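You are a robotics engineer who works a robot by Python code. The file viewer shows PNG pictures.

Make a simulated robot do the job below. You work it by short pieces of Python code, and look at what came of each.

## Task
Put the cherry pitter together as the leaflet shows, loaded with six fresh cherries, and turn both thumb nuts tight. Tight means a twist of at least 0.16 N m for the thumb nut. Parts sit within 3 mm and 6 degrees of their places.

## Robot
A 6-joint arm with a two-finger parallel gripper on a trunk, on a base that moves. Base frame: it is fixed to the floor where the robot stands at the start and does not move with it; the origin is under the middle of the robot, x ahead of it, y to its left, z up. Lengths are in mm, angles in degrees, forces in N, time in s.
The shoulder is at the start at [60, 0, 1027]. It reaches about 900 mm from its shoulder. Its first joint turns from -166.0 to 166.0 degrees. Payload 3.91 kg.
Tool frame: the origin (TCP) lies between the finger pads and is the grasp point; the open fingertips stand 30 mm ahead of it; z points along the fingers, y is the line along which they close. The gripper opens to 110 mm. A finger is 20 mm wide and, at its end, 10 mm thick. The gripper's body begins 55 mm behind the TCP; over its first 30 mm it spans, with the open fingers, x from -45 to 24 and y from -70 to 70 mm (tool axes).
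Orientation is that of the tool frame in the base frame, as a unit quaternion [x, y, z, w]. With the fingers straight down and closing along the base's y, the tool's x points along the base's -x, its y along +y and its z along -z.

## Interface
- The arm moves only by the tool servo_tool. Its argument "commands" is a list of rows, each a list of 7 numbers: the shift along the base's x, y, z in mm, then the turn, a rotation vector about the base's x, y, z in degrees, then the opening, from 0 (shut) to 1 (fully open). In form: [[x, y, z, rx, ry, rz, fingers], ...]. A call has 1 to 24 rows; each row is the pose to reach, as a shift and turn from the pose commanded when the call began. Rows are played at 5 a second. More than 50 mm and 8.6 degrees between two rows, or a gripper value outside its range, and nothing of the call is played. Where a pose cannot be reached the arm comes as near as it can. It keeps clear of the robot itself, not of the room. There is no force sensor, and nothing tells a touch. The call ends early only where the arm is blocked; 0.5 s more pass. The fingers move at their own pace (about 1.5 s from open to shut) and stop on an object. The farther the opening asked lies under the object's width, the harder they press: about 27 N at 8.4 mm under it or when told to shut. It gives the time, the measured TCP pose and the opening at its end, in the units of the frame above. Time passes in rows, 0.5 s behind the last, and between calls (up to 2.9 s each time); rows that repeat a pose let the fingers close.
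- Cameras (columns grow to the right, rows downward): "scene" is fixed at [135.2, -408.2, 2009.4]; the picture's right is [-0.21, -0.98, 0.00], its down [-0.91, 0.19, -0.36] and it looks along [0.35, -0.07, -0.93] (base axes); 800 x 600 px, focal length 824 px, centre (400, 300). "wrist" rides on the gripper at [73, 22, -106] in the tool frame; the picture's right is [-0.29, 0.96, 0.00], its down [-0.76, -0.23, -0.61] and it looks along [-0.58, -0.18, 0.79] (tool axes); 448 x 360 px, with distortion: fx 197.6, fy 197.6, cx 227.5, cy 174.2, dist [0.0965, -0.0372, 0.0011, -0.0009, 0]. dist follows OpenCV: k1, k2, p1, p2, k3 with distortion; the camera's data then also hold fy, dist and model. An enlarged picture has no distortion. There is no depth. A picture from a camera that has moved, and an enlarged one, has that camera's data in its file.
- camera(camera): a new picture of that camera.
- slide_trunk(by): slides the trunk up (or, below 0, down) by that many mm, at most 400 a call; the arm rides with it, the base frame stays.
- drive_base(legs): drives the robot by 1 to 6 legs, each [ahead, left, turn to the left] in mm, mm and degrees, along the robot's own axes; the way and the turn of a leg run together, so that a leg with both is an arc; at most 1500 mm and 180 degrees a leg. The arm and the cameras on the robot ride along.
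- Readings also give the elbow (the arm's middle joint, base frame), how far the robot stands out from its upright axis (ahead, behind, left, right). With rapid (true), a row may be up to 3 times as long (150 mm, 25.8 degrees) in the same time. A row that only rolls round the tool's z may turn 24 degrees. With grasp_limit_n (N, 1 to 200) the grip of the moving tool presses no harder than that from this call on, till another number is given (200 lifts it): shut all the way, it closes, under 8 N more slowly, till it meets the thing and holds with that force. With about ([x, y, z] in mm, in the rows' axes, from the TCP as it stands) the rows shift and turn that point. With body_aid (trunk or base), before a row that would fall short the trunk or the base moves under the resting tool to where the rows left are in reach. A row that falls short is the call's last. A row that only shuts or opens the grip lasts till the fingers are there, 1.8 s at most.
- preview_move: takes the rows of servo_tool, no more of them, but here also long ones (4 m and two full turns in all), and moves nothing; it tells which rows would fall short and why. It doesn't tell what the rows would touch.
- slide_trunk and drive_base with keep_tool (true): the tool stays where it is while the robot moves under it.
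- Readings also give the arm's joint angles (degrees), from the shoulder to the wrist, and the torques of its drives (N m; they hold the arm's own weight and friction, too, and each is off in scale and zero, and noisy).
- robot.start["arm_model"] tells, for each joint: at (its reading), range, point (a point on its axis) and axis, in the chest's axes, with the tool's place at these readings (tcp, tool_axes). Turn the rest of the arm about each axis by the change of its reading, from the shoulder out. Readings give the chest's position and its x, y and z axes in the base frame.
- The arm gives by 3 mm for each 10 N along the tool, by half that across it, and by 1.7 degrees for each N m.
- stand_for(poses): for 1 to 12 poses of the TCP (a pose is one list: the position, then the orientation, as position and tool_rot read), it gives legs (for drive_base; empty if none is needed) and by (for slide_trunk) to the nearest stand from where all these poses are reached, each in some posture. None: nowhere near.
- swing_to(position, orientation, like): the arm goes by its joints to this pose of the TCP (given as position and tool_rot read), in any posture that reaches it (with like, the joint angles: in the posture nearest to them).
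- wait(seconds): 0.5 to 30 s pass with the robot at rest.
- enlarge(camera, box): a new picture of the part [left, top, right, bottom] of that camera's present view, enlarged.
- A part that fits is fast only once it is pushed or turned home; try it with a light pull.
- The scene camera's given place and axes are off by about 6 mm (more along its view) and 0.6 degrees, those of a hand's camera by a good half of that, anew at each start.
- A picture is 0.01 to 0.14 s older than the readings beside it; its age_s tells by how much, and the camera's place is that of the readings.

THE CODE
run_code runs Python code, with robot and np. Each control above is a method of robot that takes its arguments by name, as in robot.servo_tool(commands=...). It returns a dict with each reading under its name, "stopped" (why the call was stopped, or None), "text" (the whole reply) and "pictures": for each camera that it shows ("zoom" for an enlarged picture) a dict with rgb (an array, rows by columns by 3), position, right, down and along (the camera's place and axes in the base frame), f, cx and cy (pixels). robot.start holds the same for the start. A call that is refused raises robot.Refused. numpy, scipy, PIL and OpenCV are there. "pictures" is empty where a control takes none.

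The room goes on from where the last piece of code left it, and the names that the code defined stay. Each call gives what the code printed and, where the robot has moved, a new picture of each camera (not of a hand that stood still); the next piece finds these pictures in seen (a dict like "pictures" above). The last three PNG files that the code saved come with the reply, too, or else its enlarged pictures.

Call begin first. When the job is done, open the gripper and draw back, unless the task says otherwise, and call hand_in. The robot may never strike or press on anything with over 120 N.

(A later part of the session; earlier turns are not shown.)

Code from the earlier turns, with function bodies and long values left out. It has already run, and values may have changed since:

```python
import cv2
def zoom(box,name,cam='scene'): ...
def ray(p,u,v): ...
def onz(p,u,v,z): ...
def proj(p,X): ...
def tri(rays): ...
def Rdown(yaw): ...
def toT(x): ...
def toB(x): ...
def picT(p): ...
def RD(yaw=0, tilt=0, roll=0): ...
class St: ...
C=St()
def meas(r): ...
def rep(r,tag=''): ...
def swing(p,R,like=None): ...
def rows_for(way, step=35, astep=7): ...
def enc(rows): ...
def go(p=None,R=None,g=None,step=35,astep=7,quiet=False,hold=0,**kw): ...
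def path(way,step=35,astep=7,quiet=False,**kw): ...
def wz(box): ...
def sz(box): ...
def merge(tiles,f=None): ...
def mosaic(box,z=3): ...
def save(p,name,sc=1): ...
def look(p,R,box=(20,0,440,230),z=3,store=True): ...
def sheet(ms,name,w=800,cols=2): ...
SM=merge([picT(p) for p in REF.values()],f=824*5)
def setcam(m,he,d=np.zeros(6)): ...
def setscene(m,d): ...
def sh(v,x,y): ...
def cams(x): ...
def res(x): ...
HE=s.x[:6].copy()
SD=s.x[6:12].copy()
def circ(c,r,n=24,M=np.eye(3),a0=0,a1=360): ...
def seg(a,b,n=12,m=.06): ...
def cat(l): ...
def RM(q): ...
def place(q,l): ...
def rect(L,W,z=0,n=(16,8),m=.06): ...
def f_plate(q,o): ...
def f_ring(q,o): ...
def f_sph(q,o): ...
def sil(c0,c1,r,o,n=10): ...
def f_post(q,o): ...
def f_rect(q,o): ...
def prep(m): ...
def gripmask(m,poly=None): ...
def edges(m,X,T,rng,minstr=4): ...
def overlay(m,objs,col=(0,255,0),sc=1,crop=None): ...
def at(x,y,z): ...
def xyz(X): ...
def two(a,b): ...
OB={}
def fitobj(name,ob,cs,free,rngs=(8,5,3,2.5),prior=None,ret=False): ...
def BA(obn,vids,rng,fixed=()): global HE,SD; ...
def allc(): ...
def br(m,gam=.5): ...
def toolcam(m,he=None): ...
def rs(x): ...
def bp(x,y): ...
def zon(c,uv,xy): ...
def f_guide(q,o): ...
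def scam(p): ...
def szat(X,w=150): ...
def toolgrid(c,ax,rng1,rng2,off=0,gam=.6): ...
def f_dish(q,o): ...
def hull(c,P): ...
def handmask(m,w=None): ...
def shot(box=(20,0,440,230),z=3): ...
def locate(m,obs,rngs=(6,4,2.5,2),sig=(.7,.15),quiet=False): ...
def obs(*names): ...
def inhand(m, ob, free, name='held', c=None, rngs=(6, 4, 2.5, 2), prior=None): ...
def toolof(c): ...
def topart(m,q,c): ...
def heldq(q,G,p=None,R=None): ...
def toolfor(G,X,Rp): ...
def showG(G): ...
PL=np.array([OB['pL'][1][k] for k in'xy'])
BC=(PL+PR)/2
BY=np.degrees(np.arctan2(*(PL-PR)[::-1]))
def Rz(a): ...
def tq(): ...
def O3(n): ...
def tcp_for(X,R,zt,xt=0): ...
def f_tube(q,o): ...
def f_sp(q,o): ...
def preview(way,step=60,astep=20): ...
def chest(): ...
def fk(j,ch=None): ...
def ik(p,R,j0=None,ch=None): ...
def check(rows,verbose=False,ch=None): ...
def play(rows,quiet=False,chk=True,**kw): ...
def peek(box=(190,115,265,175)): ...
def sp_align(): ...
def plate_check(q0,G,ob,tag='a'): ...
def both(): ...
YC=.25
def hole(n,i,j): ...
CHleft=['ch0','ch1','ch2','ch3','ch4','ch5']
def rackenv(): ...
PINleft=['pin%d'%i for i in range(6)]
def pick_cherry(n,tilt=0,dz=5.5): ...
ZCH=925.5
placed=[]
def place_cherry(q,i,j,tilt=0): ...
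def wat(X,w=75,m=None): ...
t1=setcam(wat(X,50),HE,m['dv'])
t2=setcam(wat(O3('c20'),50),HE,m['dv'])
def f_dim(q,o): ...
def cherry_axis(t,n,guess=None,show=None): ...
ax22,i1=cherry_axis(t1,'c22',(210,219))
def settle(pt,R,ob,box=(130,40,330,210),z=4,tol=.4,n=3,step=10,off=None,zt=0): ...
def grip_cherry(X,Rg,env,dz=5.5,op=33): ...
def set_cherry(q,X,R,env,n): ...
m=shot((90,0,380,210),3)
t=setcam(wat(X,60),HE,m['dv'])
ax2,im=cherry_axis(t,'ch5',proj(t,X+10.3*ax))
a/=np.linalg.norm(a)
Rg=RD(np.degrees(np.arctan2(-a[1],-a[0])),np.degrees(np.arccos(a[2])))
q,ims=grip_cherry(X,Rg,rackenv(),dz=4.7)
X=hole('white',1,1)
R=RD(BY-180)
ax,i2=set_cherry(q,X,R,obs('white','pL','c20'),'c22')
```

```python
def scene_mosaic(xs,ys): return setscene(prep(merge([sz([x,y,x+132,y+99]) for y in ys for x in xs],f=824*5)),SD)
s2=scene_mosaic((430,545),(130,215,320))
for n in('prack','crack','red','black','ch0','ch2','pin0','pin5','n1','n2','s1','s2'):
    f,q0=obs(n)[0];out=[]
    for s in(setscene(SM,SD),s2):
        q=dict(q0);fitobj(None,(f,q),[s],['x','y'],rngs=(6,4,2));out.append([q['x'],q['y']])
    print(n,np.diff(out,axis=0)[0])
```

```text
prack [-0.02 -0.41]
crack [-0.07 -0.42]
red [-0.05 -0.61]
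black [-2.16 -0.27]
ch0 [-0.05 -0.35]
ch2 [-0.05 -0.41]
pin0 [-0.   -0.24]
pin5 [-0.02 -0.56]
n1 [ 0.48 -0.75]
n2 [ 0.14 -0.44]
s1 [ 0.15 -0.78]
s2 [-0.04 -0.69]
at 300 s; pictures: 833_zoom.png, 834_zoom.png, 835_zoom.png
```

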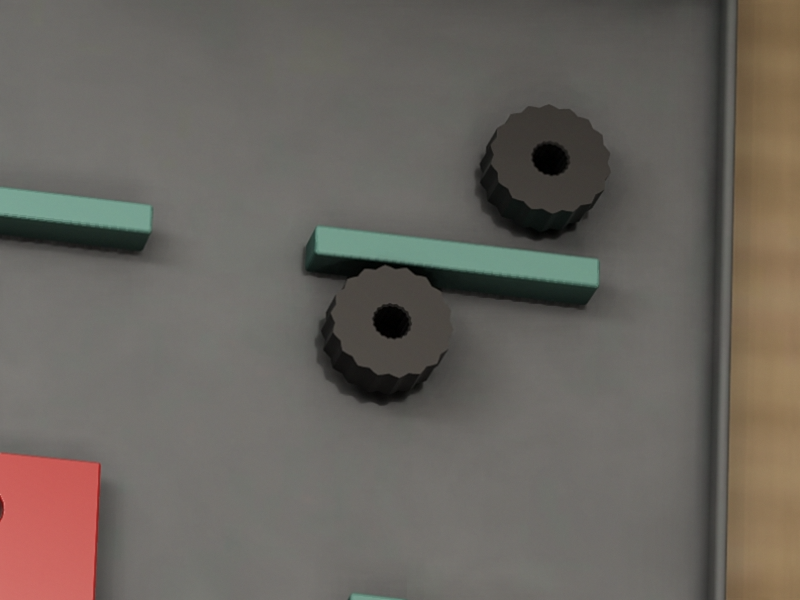

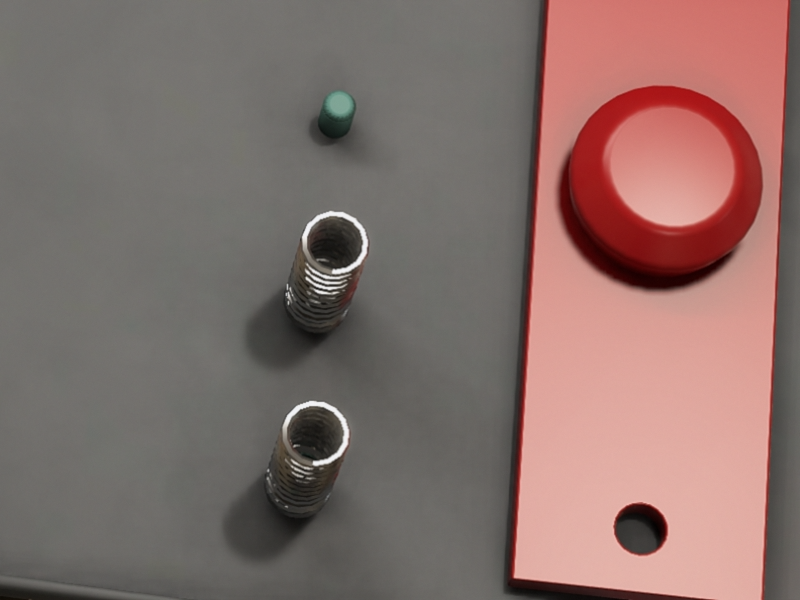

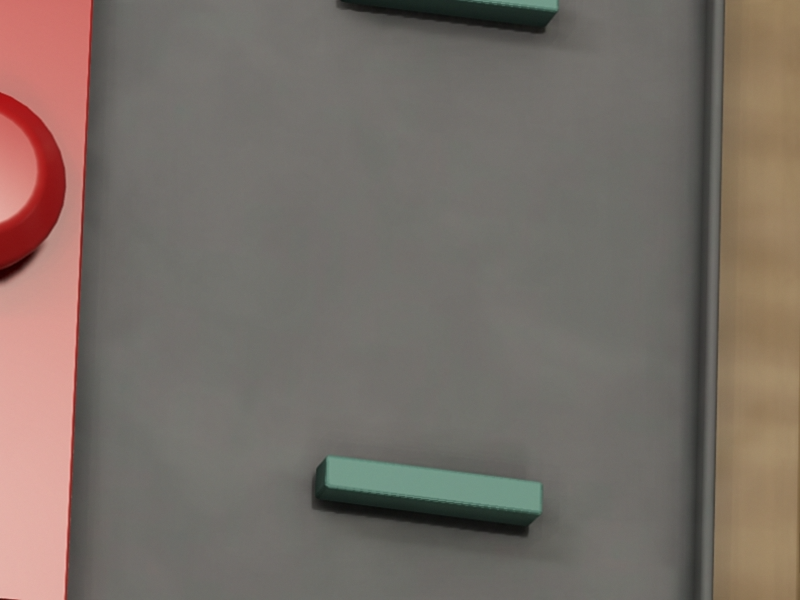

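```python
for n in['prack','crack','red','n1','n2','s1','s2']+CHleft+PINleft+['ch5']:
    if n=='ch5': continue
    q=obs(n)[0][1];q['y']+=-.42-(860-q['x'])*.001
def do_cherry(n,i,j,tilt=0,yaw=None,dz=5.5):
    X=O3(n);Rg=RD(0,tilt)
    path([([C.p[0],C.p[1],1075],None,33/110),([770,-330,1075],RD(0,tilt),None)],quiet=True)
    q,ims=grip_cherry(X,Rg,rackenv(),dz=dz);CHleft.remove(n)
    X=hole('white',i,j);X[2]=ZCH;R=RD(BY if yaw is None else yaw,tilt)
    path([(C.p+[-20,0,60],None,None),([770,-345,1075],None,None),([X[0],X[1],1075],R,None)],quiet=True,step=30)
    nn='c%d%d'%(i+1,j+1)
    ax,i2=set_cherry(q,X,R,obs('white','pR',*placed),nn);placed.append(nn)
    go([C.p[0],C.p[1],1075],quiet=True)
    return ims+i2
ims=do_cherry('ch3',0,-1)
ims+=do_cherry('ch0',0,1,tilt=10,dz=4.7)
sheet(ims,'a.png',w=320,cols=5)
```

```text
locate [-0.66 -0.52 -0.7   0.01  0.02 -0.04] n 138 med 0.36 in 0.88
settle 0 err [ 1.15 -0.78 -0.4 ] rot [ 0.04 -0.07 -0.06] reading [ 0.77 -0.06  0.35]
settle 1 err [-0.19 -0.25 -0.27] rot [ 0.04 -0.06 -0.07] reading [-1.58  0.6   0.95]
 t 310.2 cmd [ 838.85 -348.2   908.55] err [ 0.37 -0.4  -0.25] rot [-0.17  0.32  0.09] w 21.1 
cherry in hand {'x': -0.4, 'y': 0.25, 'z': 24.5, 'r': 11.15} n 26 med 0.7 in 0.58
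locate [-0.46 -0.26 -0.62 -0.05 -0.11 -0.23] n 148 med 0.42 in 0.79
settle 0 err [0.16 0.06 0.45] rot [-0.   -0.07 -0.14] reading [-0.97 -0.32  0.9 ]
 t 320.3 cmd [ 741.98 -158.78  950.64] err [0.46 0.22 0.26] rot [-0.25  0.23 -0.11] w 26.1 
c10 centre [ 741.27 -158.25  925.5 ] r 11.16 axis [-0.01 -0.04  1.  ] tilt 2.6 dir -106 score 24.2
locate [-0.29 -1.06 -0.16 -0.   -0.09 -0.16] n 151 med 0.36 in 0.81
settle 0 err [-0.21  0.08 -0.11] rot [-0.06 -0.07 -0.01] reading [ 0.61  0.12 -0.57]
 t 332.9 cmd [ 955.37 -348.79  908.78] err [ 0.65 -0.11 -0.18] rot [-0.19  0.19 -0.12] w 21.7 
cherry in hand {'x': 0.3, 'y': 0.25, 'z': 25.3, 'r': 11.15} n 26 med 0.56 in 0.69
locate [ 0.48  0.25 -1.85 -0.12  0.01  0.03] n 136 med 0.27 in 0.89
settle 0 err [-0.79 -0.15  0.58] rot [-0.11  0.    0.  ] reading [-1.64 -0.8   3.33]
settle 1 err [ 0.02  0.24 -0.09] rot [-0.1  -0.01 -0.02] reading [-0.93  0.51  1.43]
 t 343.8 cmd [ 704.1  -153.73  951.5 ] err [-1.6   0.12  0.1 ] rot [-0.19  0.04  0.11] w 26.6 
c12 centre [ 704.41 -149.31  925.5 ] r 11.15 axis [ 0.03 -0.12  0.99] tilt 7.0 dir -77 score 24.5
at 347 s; pictures: scene, wrist, a.png
```

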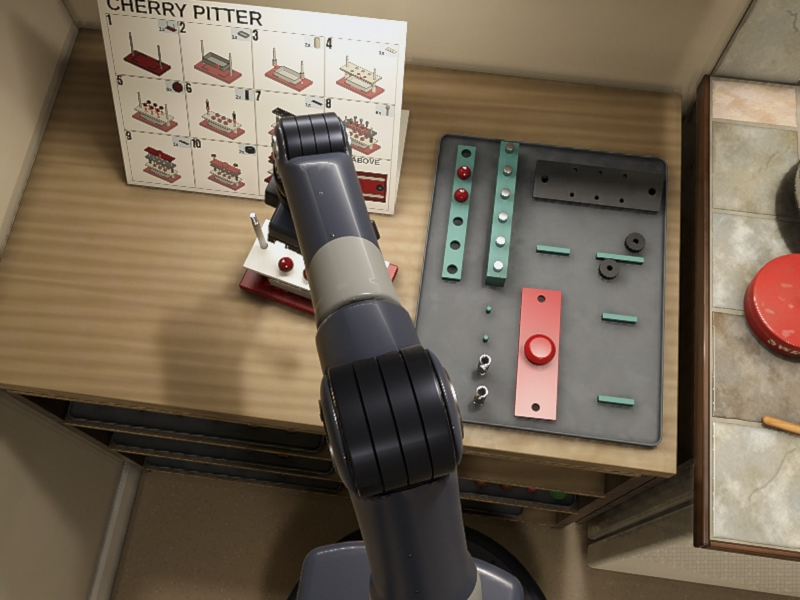

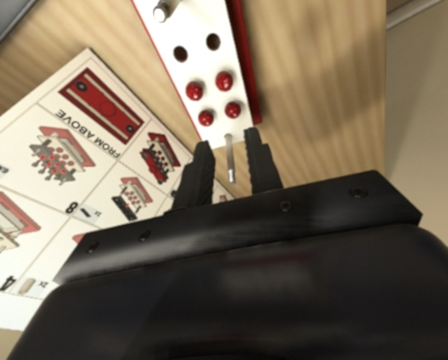

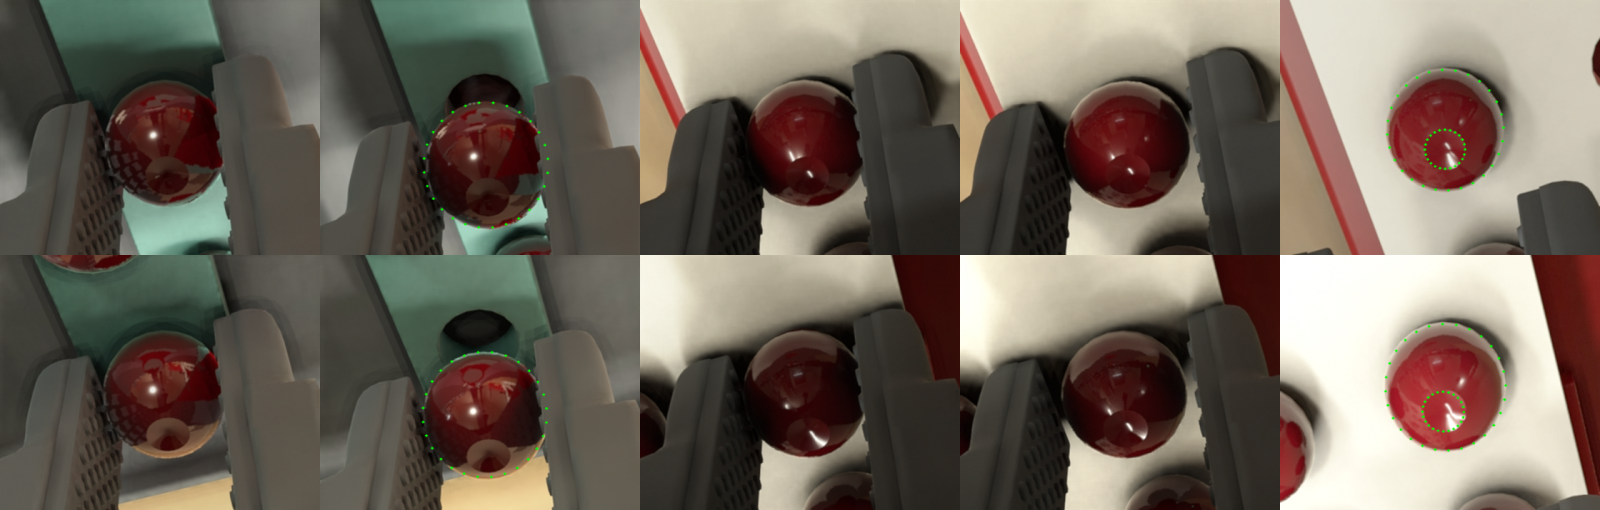

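```python
ims=do_cherry('ch1',-1,-1)
ims+=do_cherry('ch2',-1,1)
sheet(ims,'a.png',w=320,cols=5)
```

```text
locate [ 0.6  -0.76  0.49  0.01  0.05  0.09] n 150 med 0.34 in 0.83
settle 0 err [-0.8   0.49 -0.83] rot [0.08 0.03 0.06] reading [-0.5   0.01 -0.4 ]
settle 1 err [ 0.26 -0.2  -0.35] rot [0.06 0.06 0.06] reading [ 0.79  0.56 -0.6 ]
 t 356.5 cmd [ 919.65 -349.29  908.32] err [ 0.01 -0.41  0.98] rot [-0.02  0.11  0.09] w 21.3 
cherry in hand {'x': 0.81, 'y': 0.25, 'z': 24.5, 'r': 11.15} n 25 med 0.83 in 0.56
locate [ 0.48 -0.07  0.02 -0.03 -0.05 -0.07] n 136 med 0.37 in 0.78
settle 0 err [ 0.67 -0.45  0.21] rot [ 0.03 -0.01  0.07] reading [ 0.35 -0.18  0.2 ]
settle 1 err [ 0.05 -0.17 -0.27] rot [-0.05 -0.08 -0.04] reading [-1.18  0.56  0.5 ]
 t 367.1 cmd [ 732.19 -194.37  950.01] err [-0.34 -0.07  0.79] rot [-0.08  0.08  0.15] w 26.9 
c00 centre [ 732.28 -195.28  925.5 ] r 11.16 axis [0.02 0.03 1.  ] tilt 2.0 dir 62 score 24.3
locate [ 0.14 -0.37 -0.02 -0.02 -0.04  0.06] n 120 med 0.34 in 0.86
settle 0 err [0.35 0.34 0.93] rot [0.01 0.   0.04] reading [-0.58  1.48  0.21]
 t 379.2 cmd [ 879.25 -349.07  907.91] err [-0.64  1.38  0.59] rot [0.06 0.36 0.2 ] w 21.2 
cherry in hand {'x': 0.01, 'y': 0.25, 'z': 24.5, 'r': 11.15} n 26 med 1.07 in 0.46
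locate [-0.05 -0.2  -1.23 -0.08 -0.22 -0.12] n 110 med 0.34 in 0.77
settle 0 err [0.94 0.61 0.77] rot [-0.1  -0.15 -0.13] reading [0.34 0.6  1.3 ]
settle 1 err [0.2  0.64 0.54] rot [-0.17 -0.16 -0.05] reading [0.25 0.57 1.3 ]
settle 2 err [-0.11  0.1  -0.44] rot [-0.07 -0.17 -0.07] reading [-1.09 -1.38 -0.2 ]
 t 390.1 cmd [ 695.01 -187.54  950.01] err [-1.84  0.5  -1.21] rot [-0.08 -0.08  0.15] w 26.4 
c02 centre [ 695.38 -186.43  925.5 ] r 11.12 axis [0.04 0.02 1.  ] tilt 2.6 dir 19 score 24.7
at 393 s; pictures: scene, wrist, a.png
```

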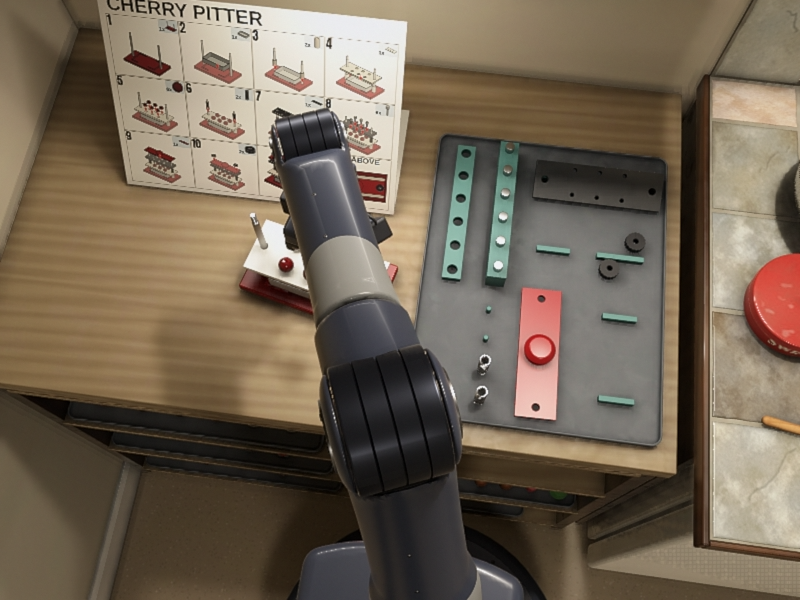

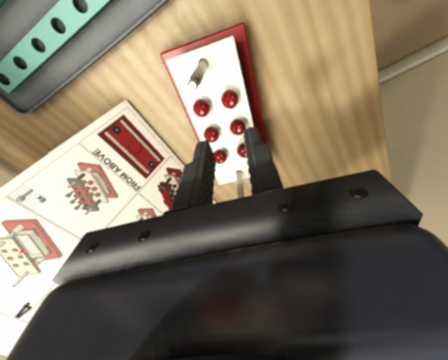

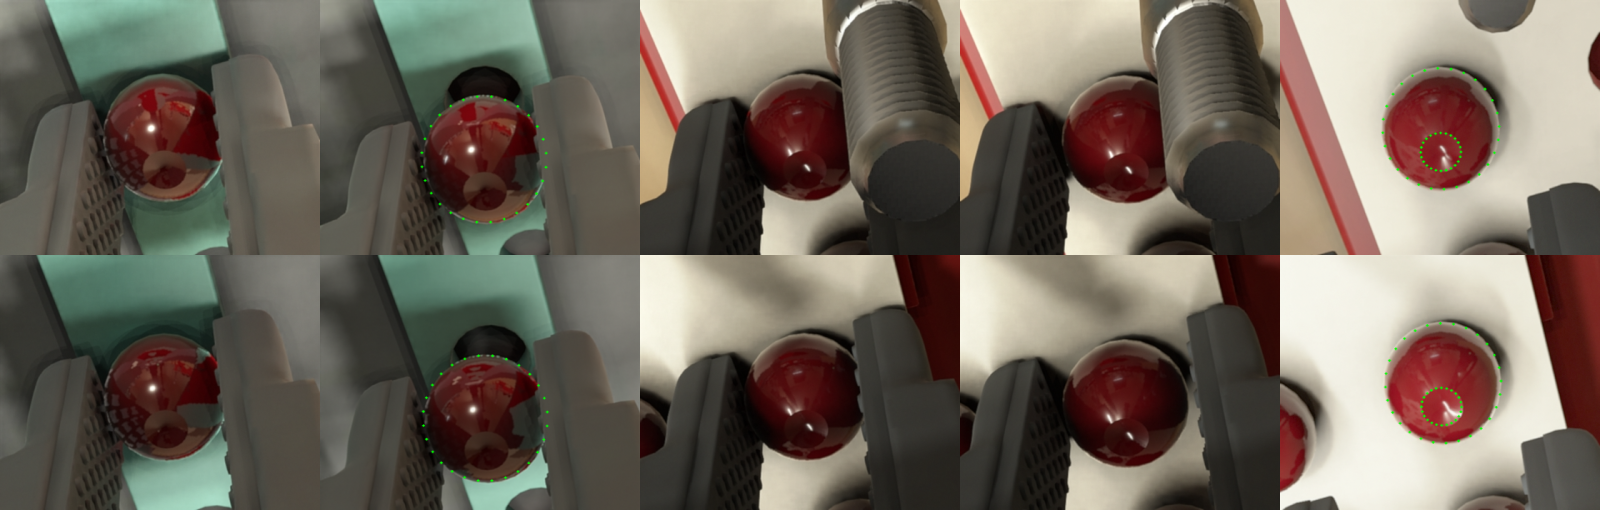

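```python
def cherry_views():
    cc=[]
    for yaw in(BY,BY-90,BY-180):
        go([*BC,1062],RD(yaw),g=1,quiet=True,hold=1)
        m=shot((130,10,330,170),6);cc.append(locate(m,obs('white','pL','pR')))
    return cc
def cherry_fit(cc,names):
    out={}
    for n in names:
        q=dict(OB[n][1]);fitobj(None,(f_sph,q),cc,['x','y','z','r'],rngs=(6,3,2))
        d=dict(q,D=10.5,rd=3.7,rx=0,ry=0);fitobj(None,(f_dim,d),cc,['rx','ry'],rngs=(12,8,5));fitobj(None,(f_dim,d),cc,['rx','ry','D','rd'],rngs=(4,3,2))
        ax=RM(d)[:,2];out[n]=(q,d,ax)
        print(n,np.array([q[k] for k in'xyzr']),'D',round(d['D'],2),'axis',ax,'tilt',round(np.degrees(np.arccos(ax[2])),1),'dir',round(np.degrees(np.arctan2(ax[1],ax[0]))))
    return out
cc=cherry_views();cf=cherry_fit(cc,placed)
save(overlay(dict(cc[1],rgb=br(cc[1],.7)),[(f_sph,v[0]) for v in cf.values()]+[(f_dim,v[1]) for v in cf.values()]),'a.png')
```

```text
locate [ 0.28  0.27 -0.86 -0.09  0.04 -0.03] n 63 med 0.84 in 0.56
locate [-0.72  0.51 -0.53  0.03 -0.06 -0.1 ] n 120 med 0.67 in 0.67
locate [ 0.01 -0.04 -0.21  0.14 -0.08 -0.17] n 100 med 0.4 in 0.75
c20 [ 750.12 -121.83  925.9    11.23] D 10.64 axis [-0.02 -0.04  1.  ] tilt 2.3 dir -113
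c22 [ 713.32 -113.2   926.12   10.99] D 10.48 axis [ 0.   -0.03  1.  ] tilt 1.8 dir -86
c10 [ 741.33 -158.77  925.6    11.21] D 10.75 axis [-0.03 -0.08  1.  ] tilt 5.1 dir -113
c12 [ 704.27 -150.08  925.04   11.26] D 11.24 axis [-0.03 -0.13  0.99] tilt 7.7 dir -102
c00 [ 732.38 -195.88  925.69   11.23] D 10.26 axis [-0.   -0.04  1.  ] tilt 2.4 dir -90
c02 [ 695.3  -187.22  924.36   11.14] D 11.29 axis [0.01 0.   1.  ] tilt 0.6 dir 21
at 401 s; pictures: scene, wrist, a.png
```

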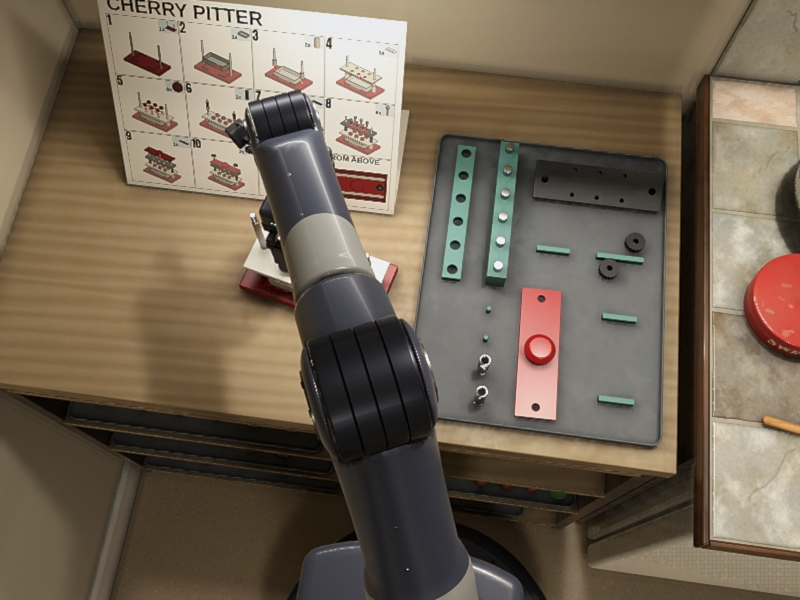

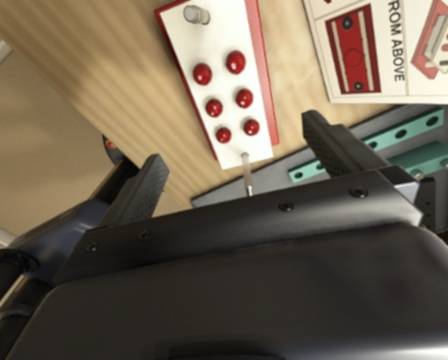

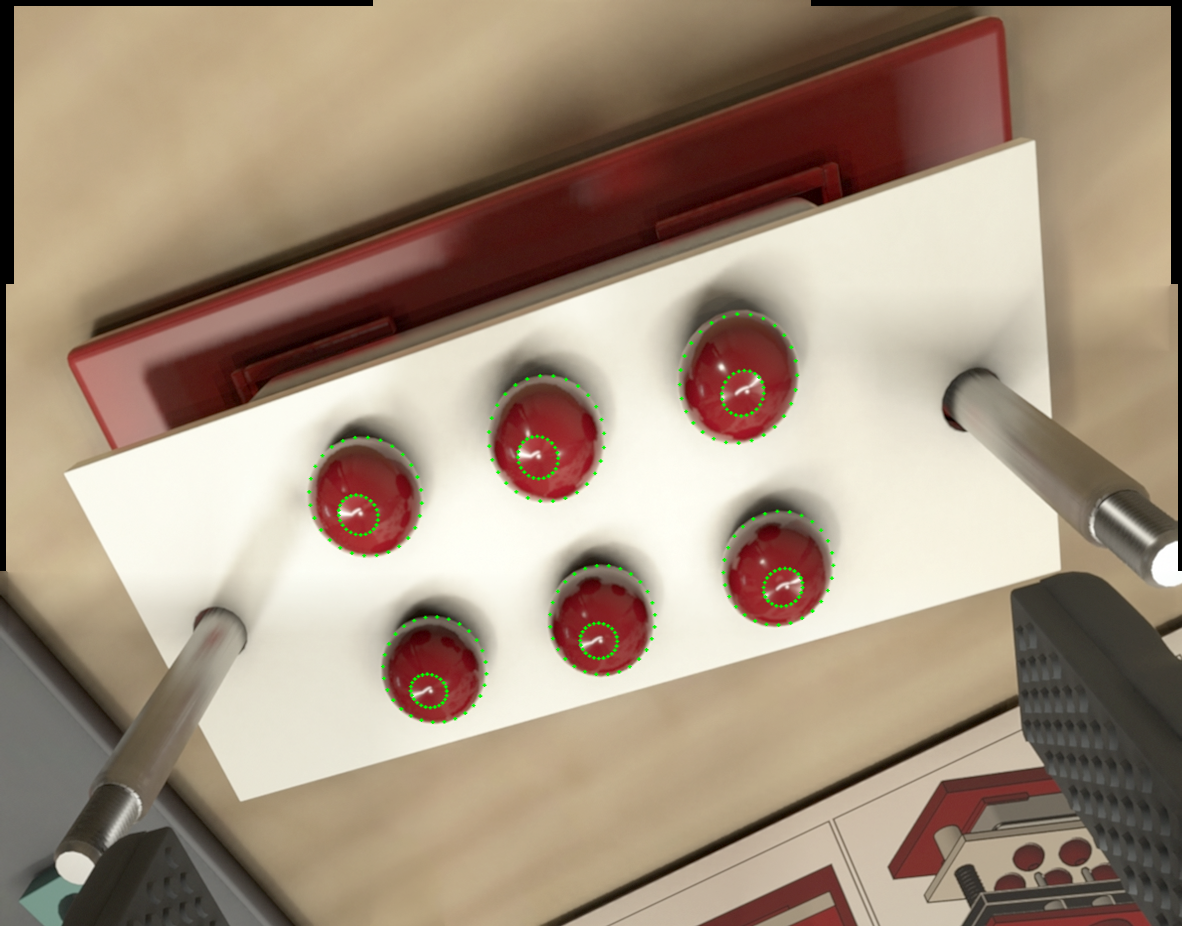

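```python
fitobj('white',OB['white'],cc,['x','y','yaw'],rngs=(4,3,2))
def fix_cherry(n,i,j,t):
    X=hole('white',i,j);X[2]=925.5;Rg=RD(BY,t);dz=4.7
    env=obs('white','pR',*[k for k in placed if k!=n])
    p=X-Rg.apply([0,YC,30-dz])
    go([p[0],p[1],1062],Rg,g=27/110,quiet=True,hold=2)
    go(p+[0,0,40],step=25,quiet=True);go(p+[0,0,22],step=8,quiet=True,hold=2)
    m=shot((90,0,380,210),3);c=locate(m,env)
    m,c=settle(p,Rg,env,box=(90,0,380,210),z=3,off=m['dv'][:3]*.7,zt=25,n=3,tol=.5,step=5)
    go(g=0,grasp_limit_n=4,hold=2);ims=[peek()]
    m=shot((90,0,380,210),3);c=locate(m,env);pa,Ra=toolof(c);g=Ra.inv().apply(X-pa);print('in hand',g);g[1]=YC
    Xc=C.p+C.R.apply(g);R=RD(BY,0)
    go(C.p+[0,0,3],step=2,quiet=True)
    go(Xc+[0,0,3]-R.apply(g),R,astep=2,quiet=True,hold=2);ims.append(peek())
    m=shot((90,0,380,210),3);c=locate(m,env)
    m,c=settle(X-R.apply(g)+[0,0,-.1],R,env,box=(90,0,380,210),z=3,off=m['dv'][:3]*.8,zt=25,n=4,tol=.35,step=2)
    ims.append(peek());go(g=26.5/110,hold=2);ims.append(peek())
    go(C.p+[0,0,25],step=5,quiet=True);go([C.p[0],C.p[1],1062],step=25,quiet=True)
    return ims
for n,v in cf.items(): OB[n][1].update(x=v[0]['x'],y=v[0]['y'])
go([*BC,1062],RD(BY-90),quiet=True)
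ims=fix_cherry('c12',0,1,7.5)+fix_cherry('c10',0,-1,4.8)
sheet(ims,'a.png',w=400,cols=4)
cc=cherry_views();cf=cherry_fit(cc,placed)
save(overlay(dict(cc[1],rgb=br(cc[1],.7)),[(f_sph,v[0]) for v in cf.values()]+[(f_dim,v[1]) for v in cf.values()]),'b.png')
```

```text
white {'x': 722.99, 'y': -154.16, 'z': 917.5, 'yaw': 76.5, 'rx': -0.29, 'ry': 0.04, 'L': 194.3, 'W': 80.05, 'd': 82.11, 'r': 5.73, 'hx': 38.05, 'hy': 19.02, 'hr': 7.91} n 230 med 0.63 in 0.63
locate [ 1.68  0.45 -1.24 -0.02 -0.09 -0.04] n 185 med 0.45 in 0.7
settle 0 err [ 0.45 -0.22  0.82] rot [-0.05 -0.09 -0.06] reading [ 0.13 -0.06  2.02]
settle 1 err [-0.59  0.   -0.4 ] rot [-0.06 -0.08 -0.01] reading [-2.27 -0.16  0.72]
settle 2 err [-0.91  0.3  -0.54] rot [-0.07 -0.06 -0.03] reading [-2.17 -0.13  0.82]
 t 413.6 cmd [ 702.9  -153.13  951.11] err [-0.48  0.34  0.09] rot [-0.05 -0.15 -0.16] w 21.5 
locate [ 1.01  0.12 -1.09 -0.05 -0.11 -0.11] n 153 med 0.67 in 0.7
in hand [-0.12  0.26 24.75]
locate [ 0.77  0.06 -0.21 -0.13 -0.02 -0.03] n 168 med 0.6 in 0.71
settle 0 err [-0.01  0.15 -0.4 ] rot [-0.02  0.06 -0.06] reading [-1.77  0.77  1.65]
 t 417.7 cmd [ 704.1  -149.95  950.32] err [-0.88 -0.88  0.18] rot [-0.09  0.24 -0.11] w 26.3 
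locate [ 1.51 -0.22 -0.39  0.   -0.04 -0.05] n 172 med 0.54 in 0.78
settle 0 err [-1.03 -0.28 -0.16] rot [-0.11 -0.22 -0.15] reading [-1.65  0.96  0.19]
settle 1 err [-0.35 -0.03  0.46] rot [-0.21 -0.22 -0.09] reading [-0.19  0.41  2.29]
 t 426.5 cmd [ 740.99 -160.35  951.11] err [-0.11 -0.13  1.59] rot [ 0.09  0.23 -0.2 ] w 21.3 
locate [ 0.13 -0.49  0.   -0.32 -0.06 -0.09] n 172 med 0.68 in 0.62
in hand [-0.24  0.24 25.71]
locate [ 1.28 -0.58 -0.01 -0.03 -0.15 -0.09] n 188 med 0.8 in 0.58
settle 0 err [ 0.29 -0.15  0.73] rot [-0.03 -0.05 -0.12] reading [-0.43  0.45  1.59]
settle 1 err [-0.06 -0.29  0.05] rot [-0.   -0.09 -0.13] reading [-2.04  0.21  1.09]
 t 430.4 cmd [ 740.41 -158.31  950.53] err [-1.7  -0.17  0.37] rot [-0.32 -0.02 -0.26] w 26.1 
locate [-0.17 -0.08 -0.67 -0.2   0.   -0.12] n 112 med 0.4 in 0.7
locate [-0.34 -0.19  0.8  -0.   -0.02 -0.05] n 120 med 0.64 in 0.64
locate [ 0.04  0.17  0.4  -0.03 -0.01 -0.05] n 87 med 0.64 in 0.62
c20 [ 749.36 -121.37  926.71   10.96] D 10.44 axis [-0.04 -0.01  1.  ] tilt 2.5 dir -172
c22 [ 712.78 -112.96  926.62   11.32] D 10.39 axis [-0.04  0.02  1.  ] tilt 2.6 dir 152
c10 [ 740.42 -158.43  926.57   10.78] D 10.41 axis [-0.03  0.05  1.  ] tilt 3.5 dir 118
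c12 [ 703.73 -149.99  926.89   11.21] D 10.26 axis [-0.03  0.06  1.  ] tilt 3.9 dir 121
c00 [ 731.57 -195.32  926.92   10.86] D 10.55 axis [-0.03  0.02  1.  ] tilt 2.0 dir 142
c02 [ 694.6  -186.41  927.25   10.98] D 10.09 axis [-0.    0.03  1.  ] tilt 1.6 dir 92
at 441 s; pictures: scene, wrist, a.png, b.png
```

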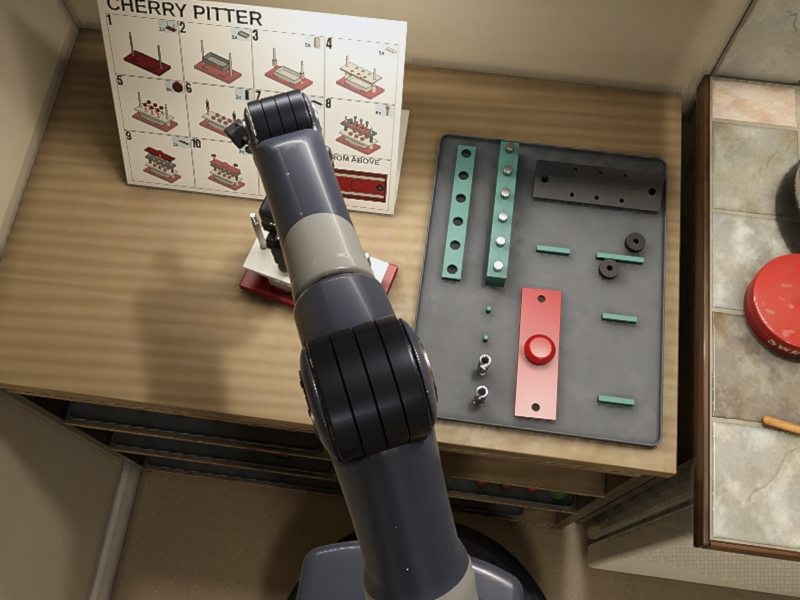

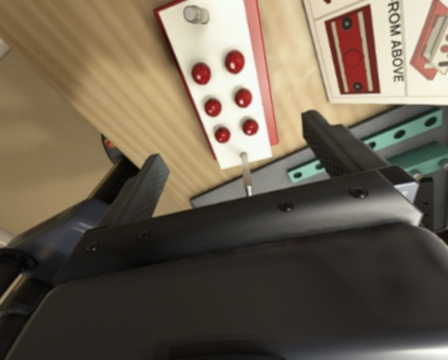

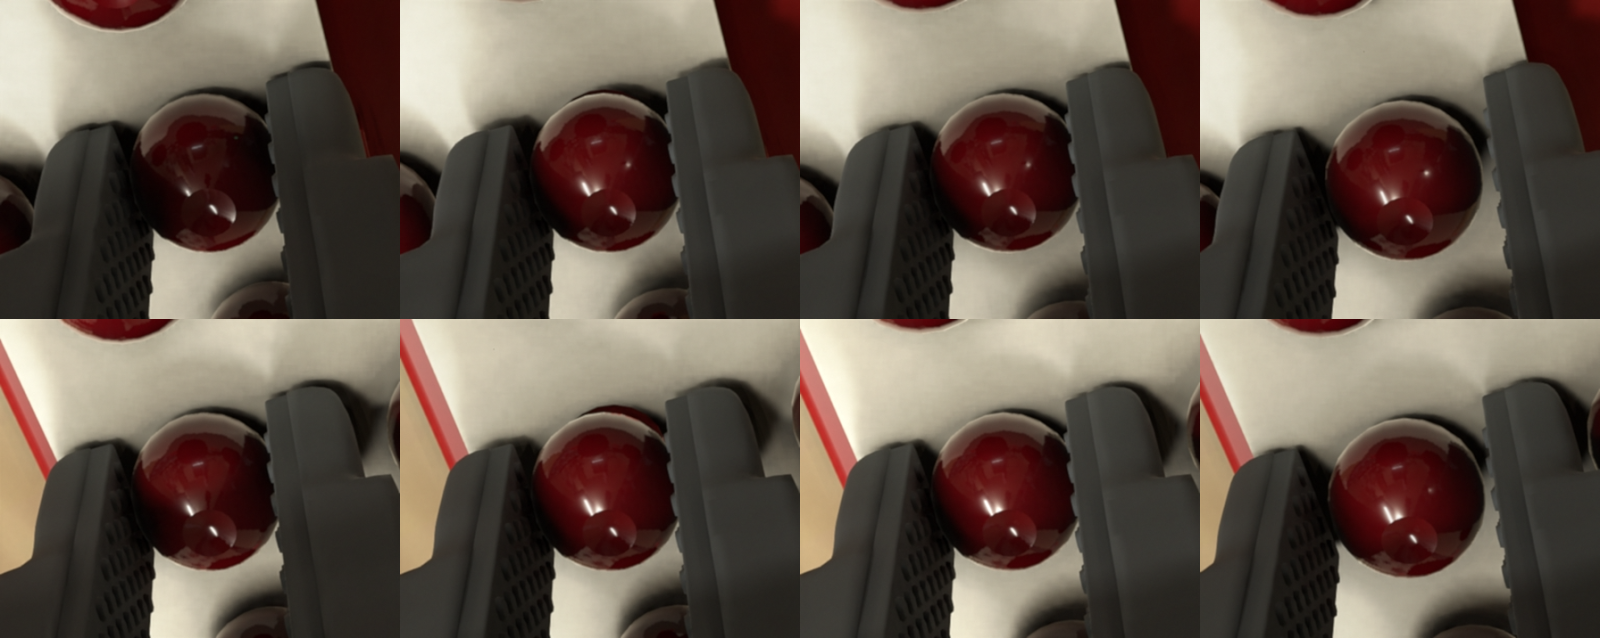

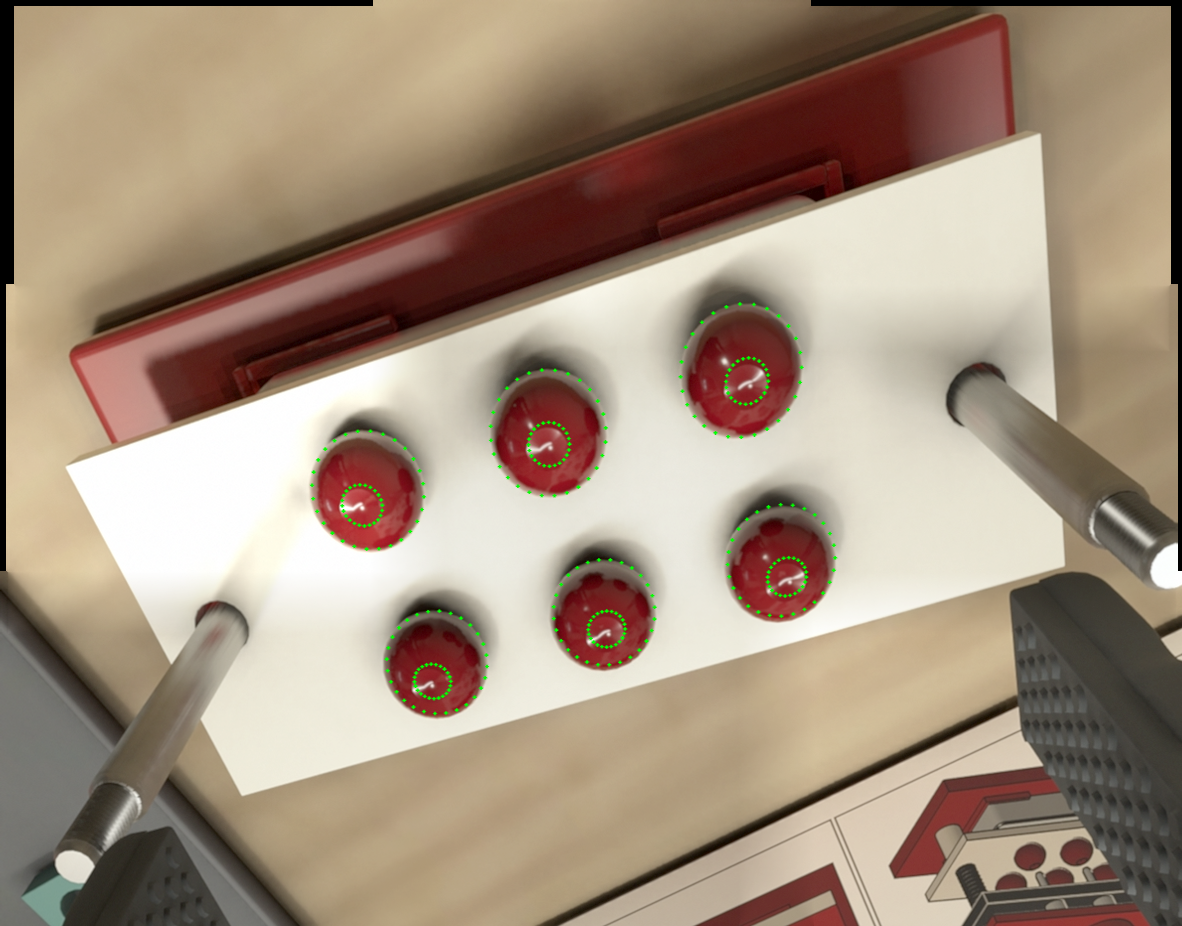

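```python
Rg=RD(-90,-26)
X=O3('s1');p=tcp_for(X-[0,0,10],Rg,20,0)-Rg.apply([0,YC,0]);print(p)
path([([C.p[0],C.p[1],1080],None,28/110),([650,-400,1080],Rg,None),([p[0],p[1],1000],Rg,None)]);go(p+[0,0,28],step=15,hold=2)
m=shot((60,0,400,210),4);c=locate(m,obs('red','crack','prack','base','s1','s2'))
save(overlay(c,obs('red','crack','prack','base','s1','s2')),'a.png')
t=setcam(wat(X,45),HE,m['dv']);save(overlay(t,[(f_ring,dict(xyz(X),r=7.8,r2=6.2)),(f_ring,dict(xyz(X-[0,0,46]),r=6.2))],sc=2),'b.png')
```

```text
[ 612.83 -416.6   918.12]
 t 443.4 cmd [ 612.83 -416.6  1000.  ] err [-0.81 -0.53  0.7 ] rot [ 0.21 -0.07  0.12] w 70.3 
 t 445.5 cmd [ 612.83 -416.6   946.12] err [ 0.24 -0.8   0.88] rot [ 0.11 -0.07  0.38] w 37.1 
locate [ 0.23  0.22  0.28 -0.   -0.07  0.02] n 47 med 0.28 in 0.72
at 446 s; pictures: scene, wrist, a.png, b.png
```

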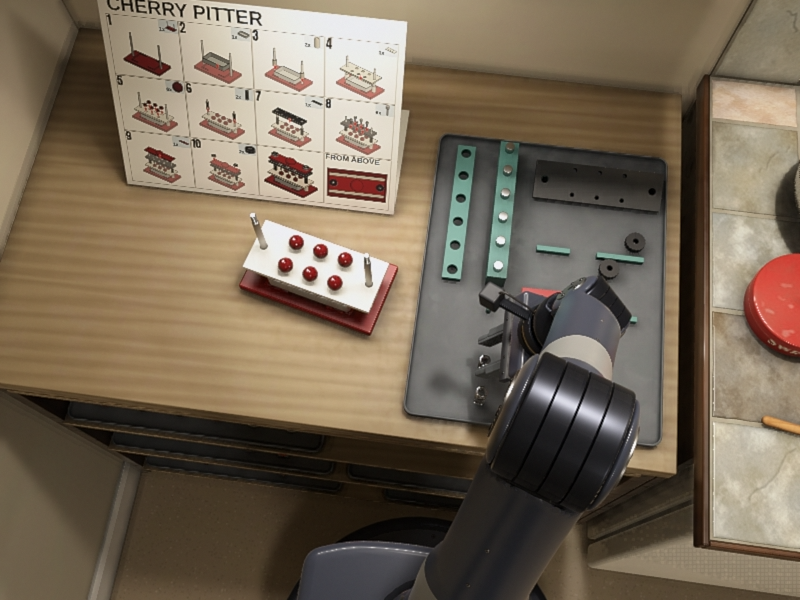

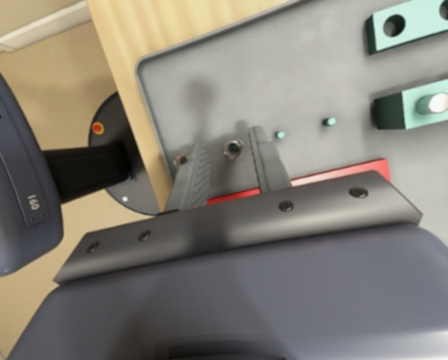

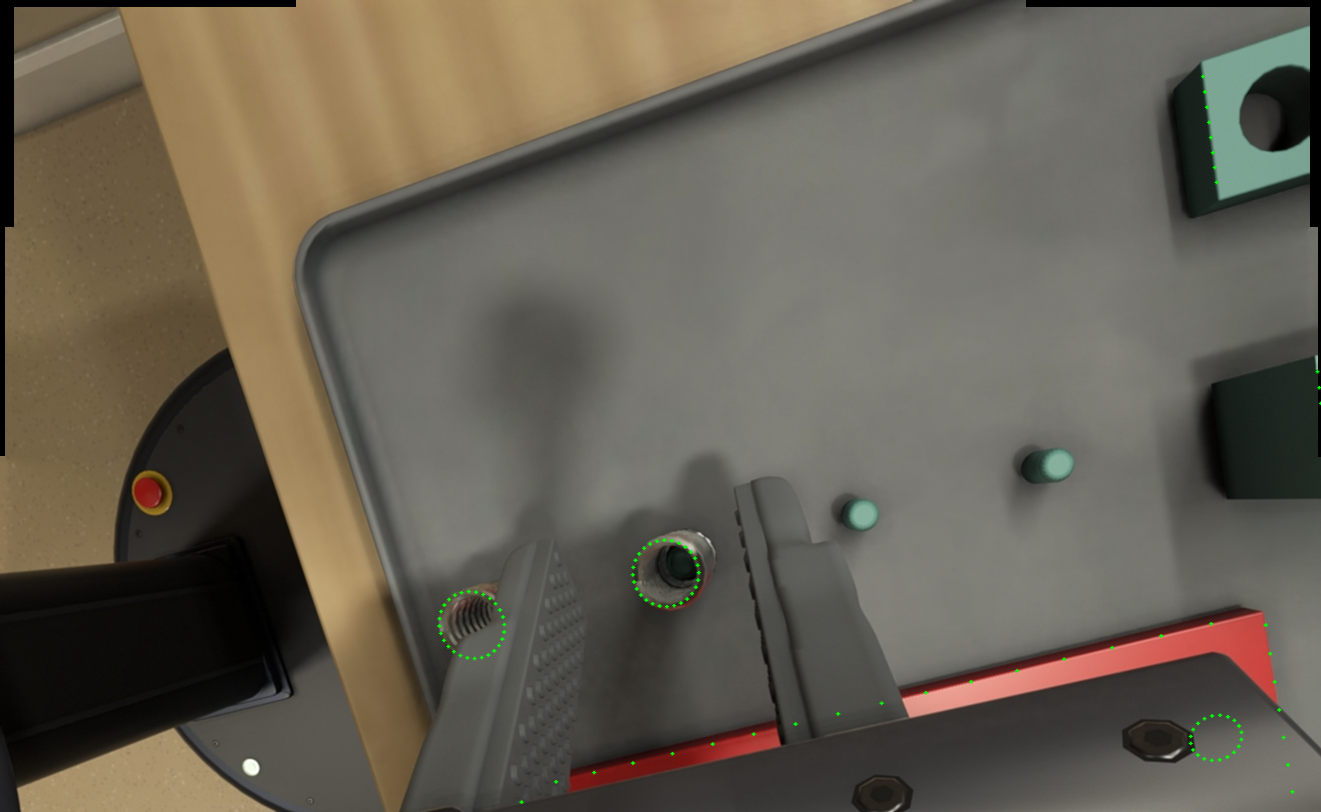

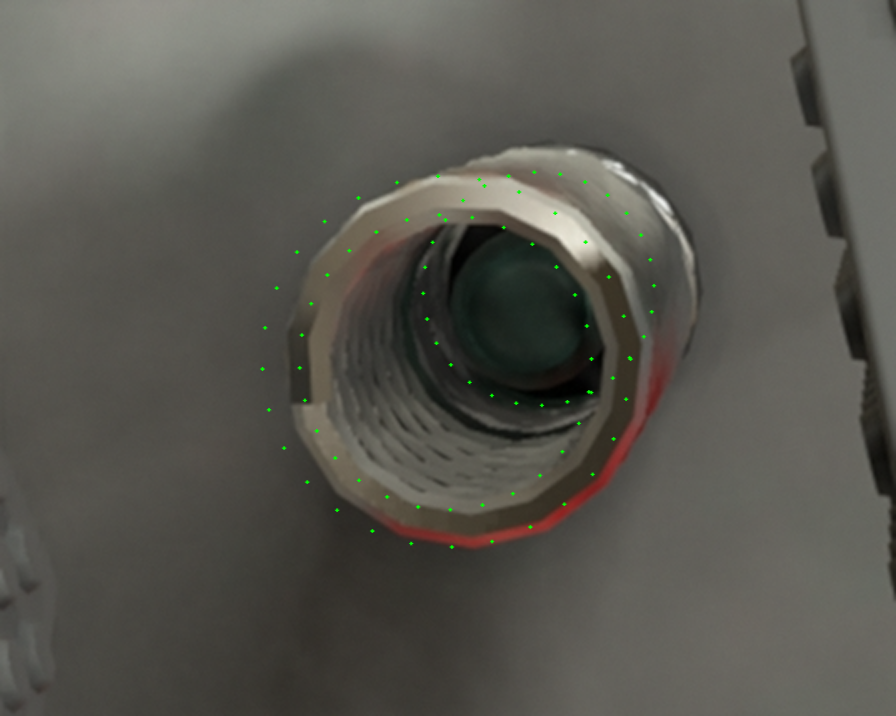

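```python
def f_spr(q,o):
    c=np.array([q['x'],q['y'],q['z']]);M=RM(q);ax=M[:,2]
    return cat([circ(c,q['r'],36,M),circ(c,q['r2'],28,M),circ(c-ax*(q['h']-1),q['r2'],14,M,q['a0']-50,q['a0']+50),circ(c-ax*(q['h']-1),q['r'],14,M,q['a0']+130,q['a0']+230)])
prep(t)
def a0of(c,X,yaw=0): d=c['position']-X;return np.degrees(np.arctan2(-d[1],-d[0]))-yaw
q=dict(xyz(X+[.9,0,0]),r=7.55,r2=5.9,h=46,rx=0,ry=0,yaw=0,a0=a0of(t,X))
fitobj('spring',(f_spr,q),[t],['x','y','rx','ry','r','r2'],rngs=(6,4,3),prior=dict(rx=1,ry=1))
ims=[overlay(t,[(f_spr,q)],sc=2)];qspr=dict(q)
OB['s1']=(f_ring,dict(x=q['x'],y=q['y'],z=q['z'],r=q['r'],r2=q['r2']))
p=tcp_for(O3('s1')-[0,0,10],Rg,20,0)-Rg.apply([0,YC,0])
go(g=27/110,grasp_limit_n=10,hold=3)
env=obs('red','crack','prack','s1')
m,c=settle(p,Rg,env,box=(150,0,440,210),z=4,off=m['dv'][:3]*.7,zt=20,n=3,tol=.5,step=6)
go(g=0,grasp_limit_n=10,hold=2)
go(C.p+[0,0,16],step=3);go(C.p+[0,0,40],step=15)
def spring_in_hand(q0,Xtop):
    m=shot((195,120,265,180),6);m['bad'][:]=False;t=setcam(m,HE)
    q=dict(q0,**xyz(Xtop),rx=0,ry=0,yaw=0,a0=a0of(t,Xtop))
    fitobj('spring',(f_spr,q),[t],['x','y'],rngs=(12,6));fitobj('spring',(f_spr,q),[t],['x','y','rx','ry'],rngs=(6,4,3),prior=dict(rx=1,ry=1))
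    G=topart(m,q,t);showG(G);return G,q,overlay(t,[(f_spr,q)],sc=2)
G,qs,im=spring_in_hand(qspr,O3('s1')+C.p-p);ims.append(im);sheet(ims,'a.png')
```

```text
spring {'x': 614.06, 'y': -407.82, 'z': 910.15, 'r': 7.58, 'r2': 5.67, 'h': 46.0, 'rx': -0.46, 'ry': 0.2, 'yaw': 0.0, 'a0': -156.63} n 90 med 0.52 in 0.73
 t 447.5 cmd [ 612.83 -416.6   946.12] err [ 0.56 -1.11  0.38] rot [0.01 0.03 0.24] w 26.7 
settle 0 err [-0.38 -0.39 -0.16] rot [-0.  0.  0.] reading [-0.99 -1.01  0.38]
settle 1 err [-0.12  0.1  -0.13] rot [0. 0. 0.] reading [-0.96 -1.1   0.38]
 t 451.3 cmd [ 613.96 -416.43  918.06] err [-0.7  -0.91  0.34] rot [ 0.04 -0.12  0.21] w 15.1 
 t 453.2 cmd [ 613.96 -416.43  934.06] err [-0.72  0.36  1.64] rot [-0.27  0.27  0.13] w 15.1 
 t 454.4 cmd [ 613.96 -416.43  974.06] err [ 0.39 -2.22  0.84] rot [0.2  0.34 0.15] w 15.1 
spring {'x': 614.38, 'y': -408.22, 'z': 966.08, 'r': 7.58, 'r2': 5.67, 'h': 46.0, 'rx': 0.0, 'ry': 0.0, 'yaw': 0.0, 'a0': -157.1} n 85 med 1.14 in 0.45
spring {'x': 614.44, 'y': -408.2, 'z': 966.08, 'r': 7.58, 'r2': 5.67, 'h': 46.0, 'rx': -0.31, 'ry': 0.26, 'yaw': 0.0, 'a0': -157.1} n 81 med 0.67 in 0.63
in hand [ 3.9   0.48 10.77] [-26.31   0.23  89.89]
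at 454 s; pictures: scene, wrist, a.png
```

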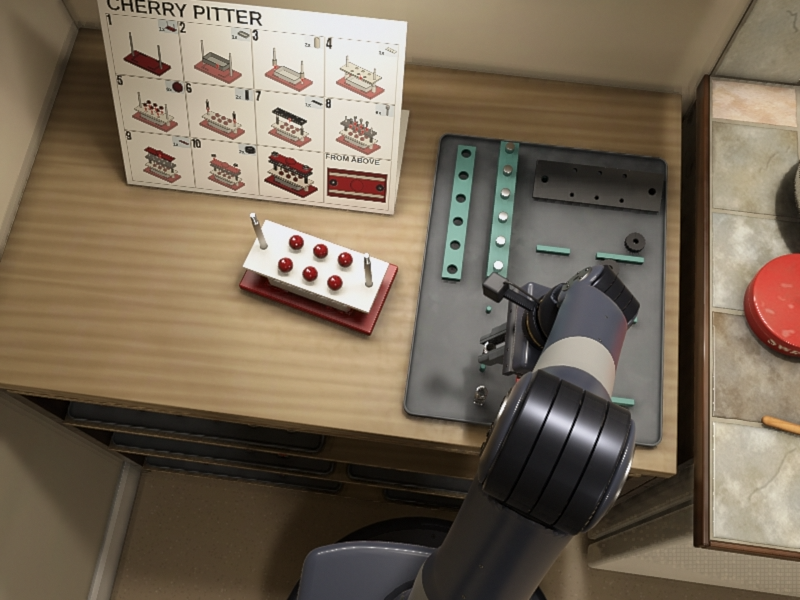

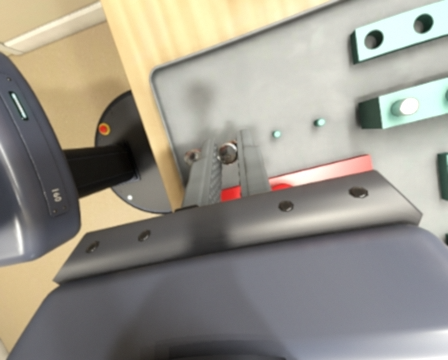

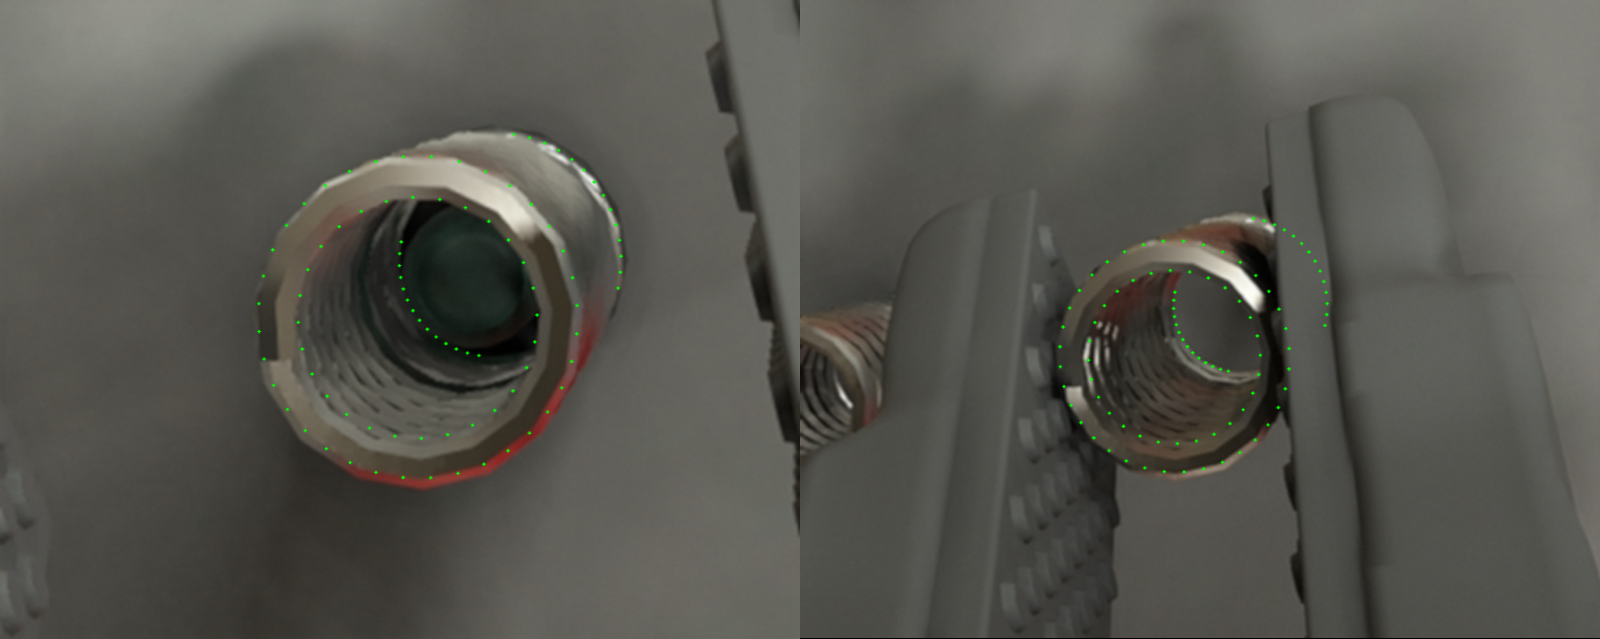

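```python
def spring_over(G,qs,Pxy,post):
    p,R=toolfor(G,[*Pxy,1015+46+6],Rz(BY-90));print(p)
    path([([C.p[0],C.p[1],1095],None,None),([p[0],p[1],1095],R,None)],step=30);go(p,R,step=8,hold=2)
    m=shot((90,0,380,230),4);c=locate(m,obs('base','white',*placed))
    q=heldq(qs,G,*toolof(c));print('spring top',q['x']-Pxy[0],q['y']-Pxy[1],q['z'])
    m2=shot((195,120,265,180),6);m2['bad'][:]=False;c2=setcam(m2,HE,m['dv'])
    save(overlay(c2,obs(post)+[(f_spr,q)],sc=2),'b.png');save(overlay(c,obs('base','white',*placed)),'a.png')
    return p,c2,q
p,c2,q=spring_over(G,qs,PL,'pL')
```

```text
[ 739.17  -81.53 1074.93]
 t 458.4 cmd [ 739.17  -81.53 1095.  ] err [-1.46  0.74 -1.8 ] rot [ 0.1   0.26 -0.15] w 15.1 
 t 460.4 cmd [ 739.17  -81.53 1074.93] err [0.44 0.14 0.57] rot [ 0.04 -0.14 -0.25] w 15.1 
locate [ 1.64 -0.21 -0.04 -0.01 -0.14  0.04] n 47 med 0.44 in 0.91
spring top 1.658623093096935 -0.21404956684119725 1066.9666114150943
at 460 s; pictures: scene, wrist, b.png, a.png
```

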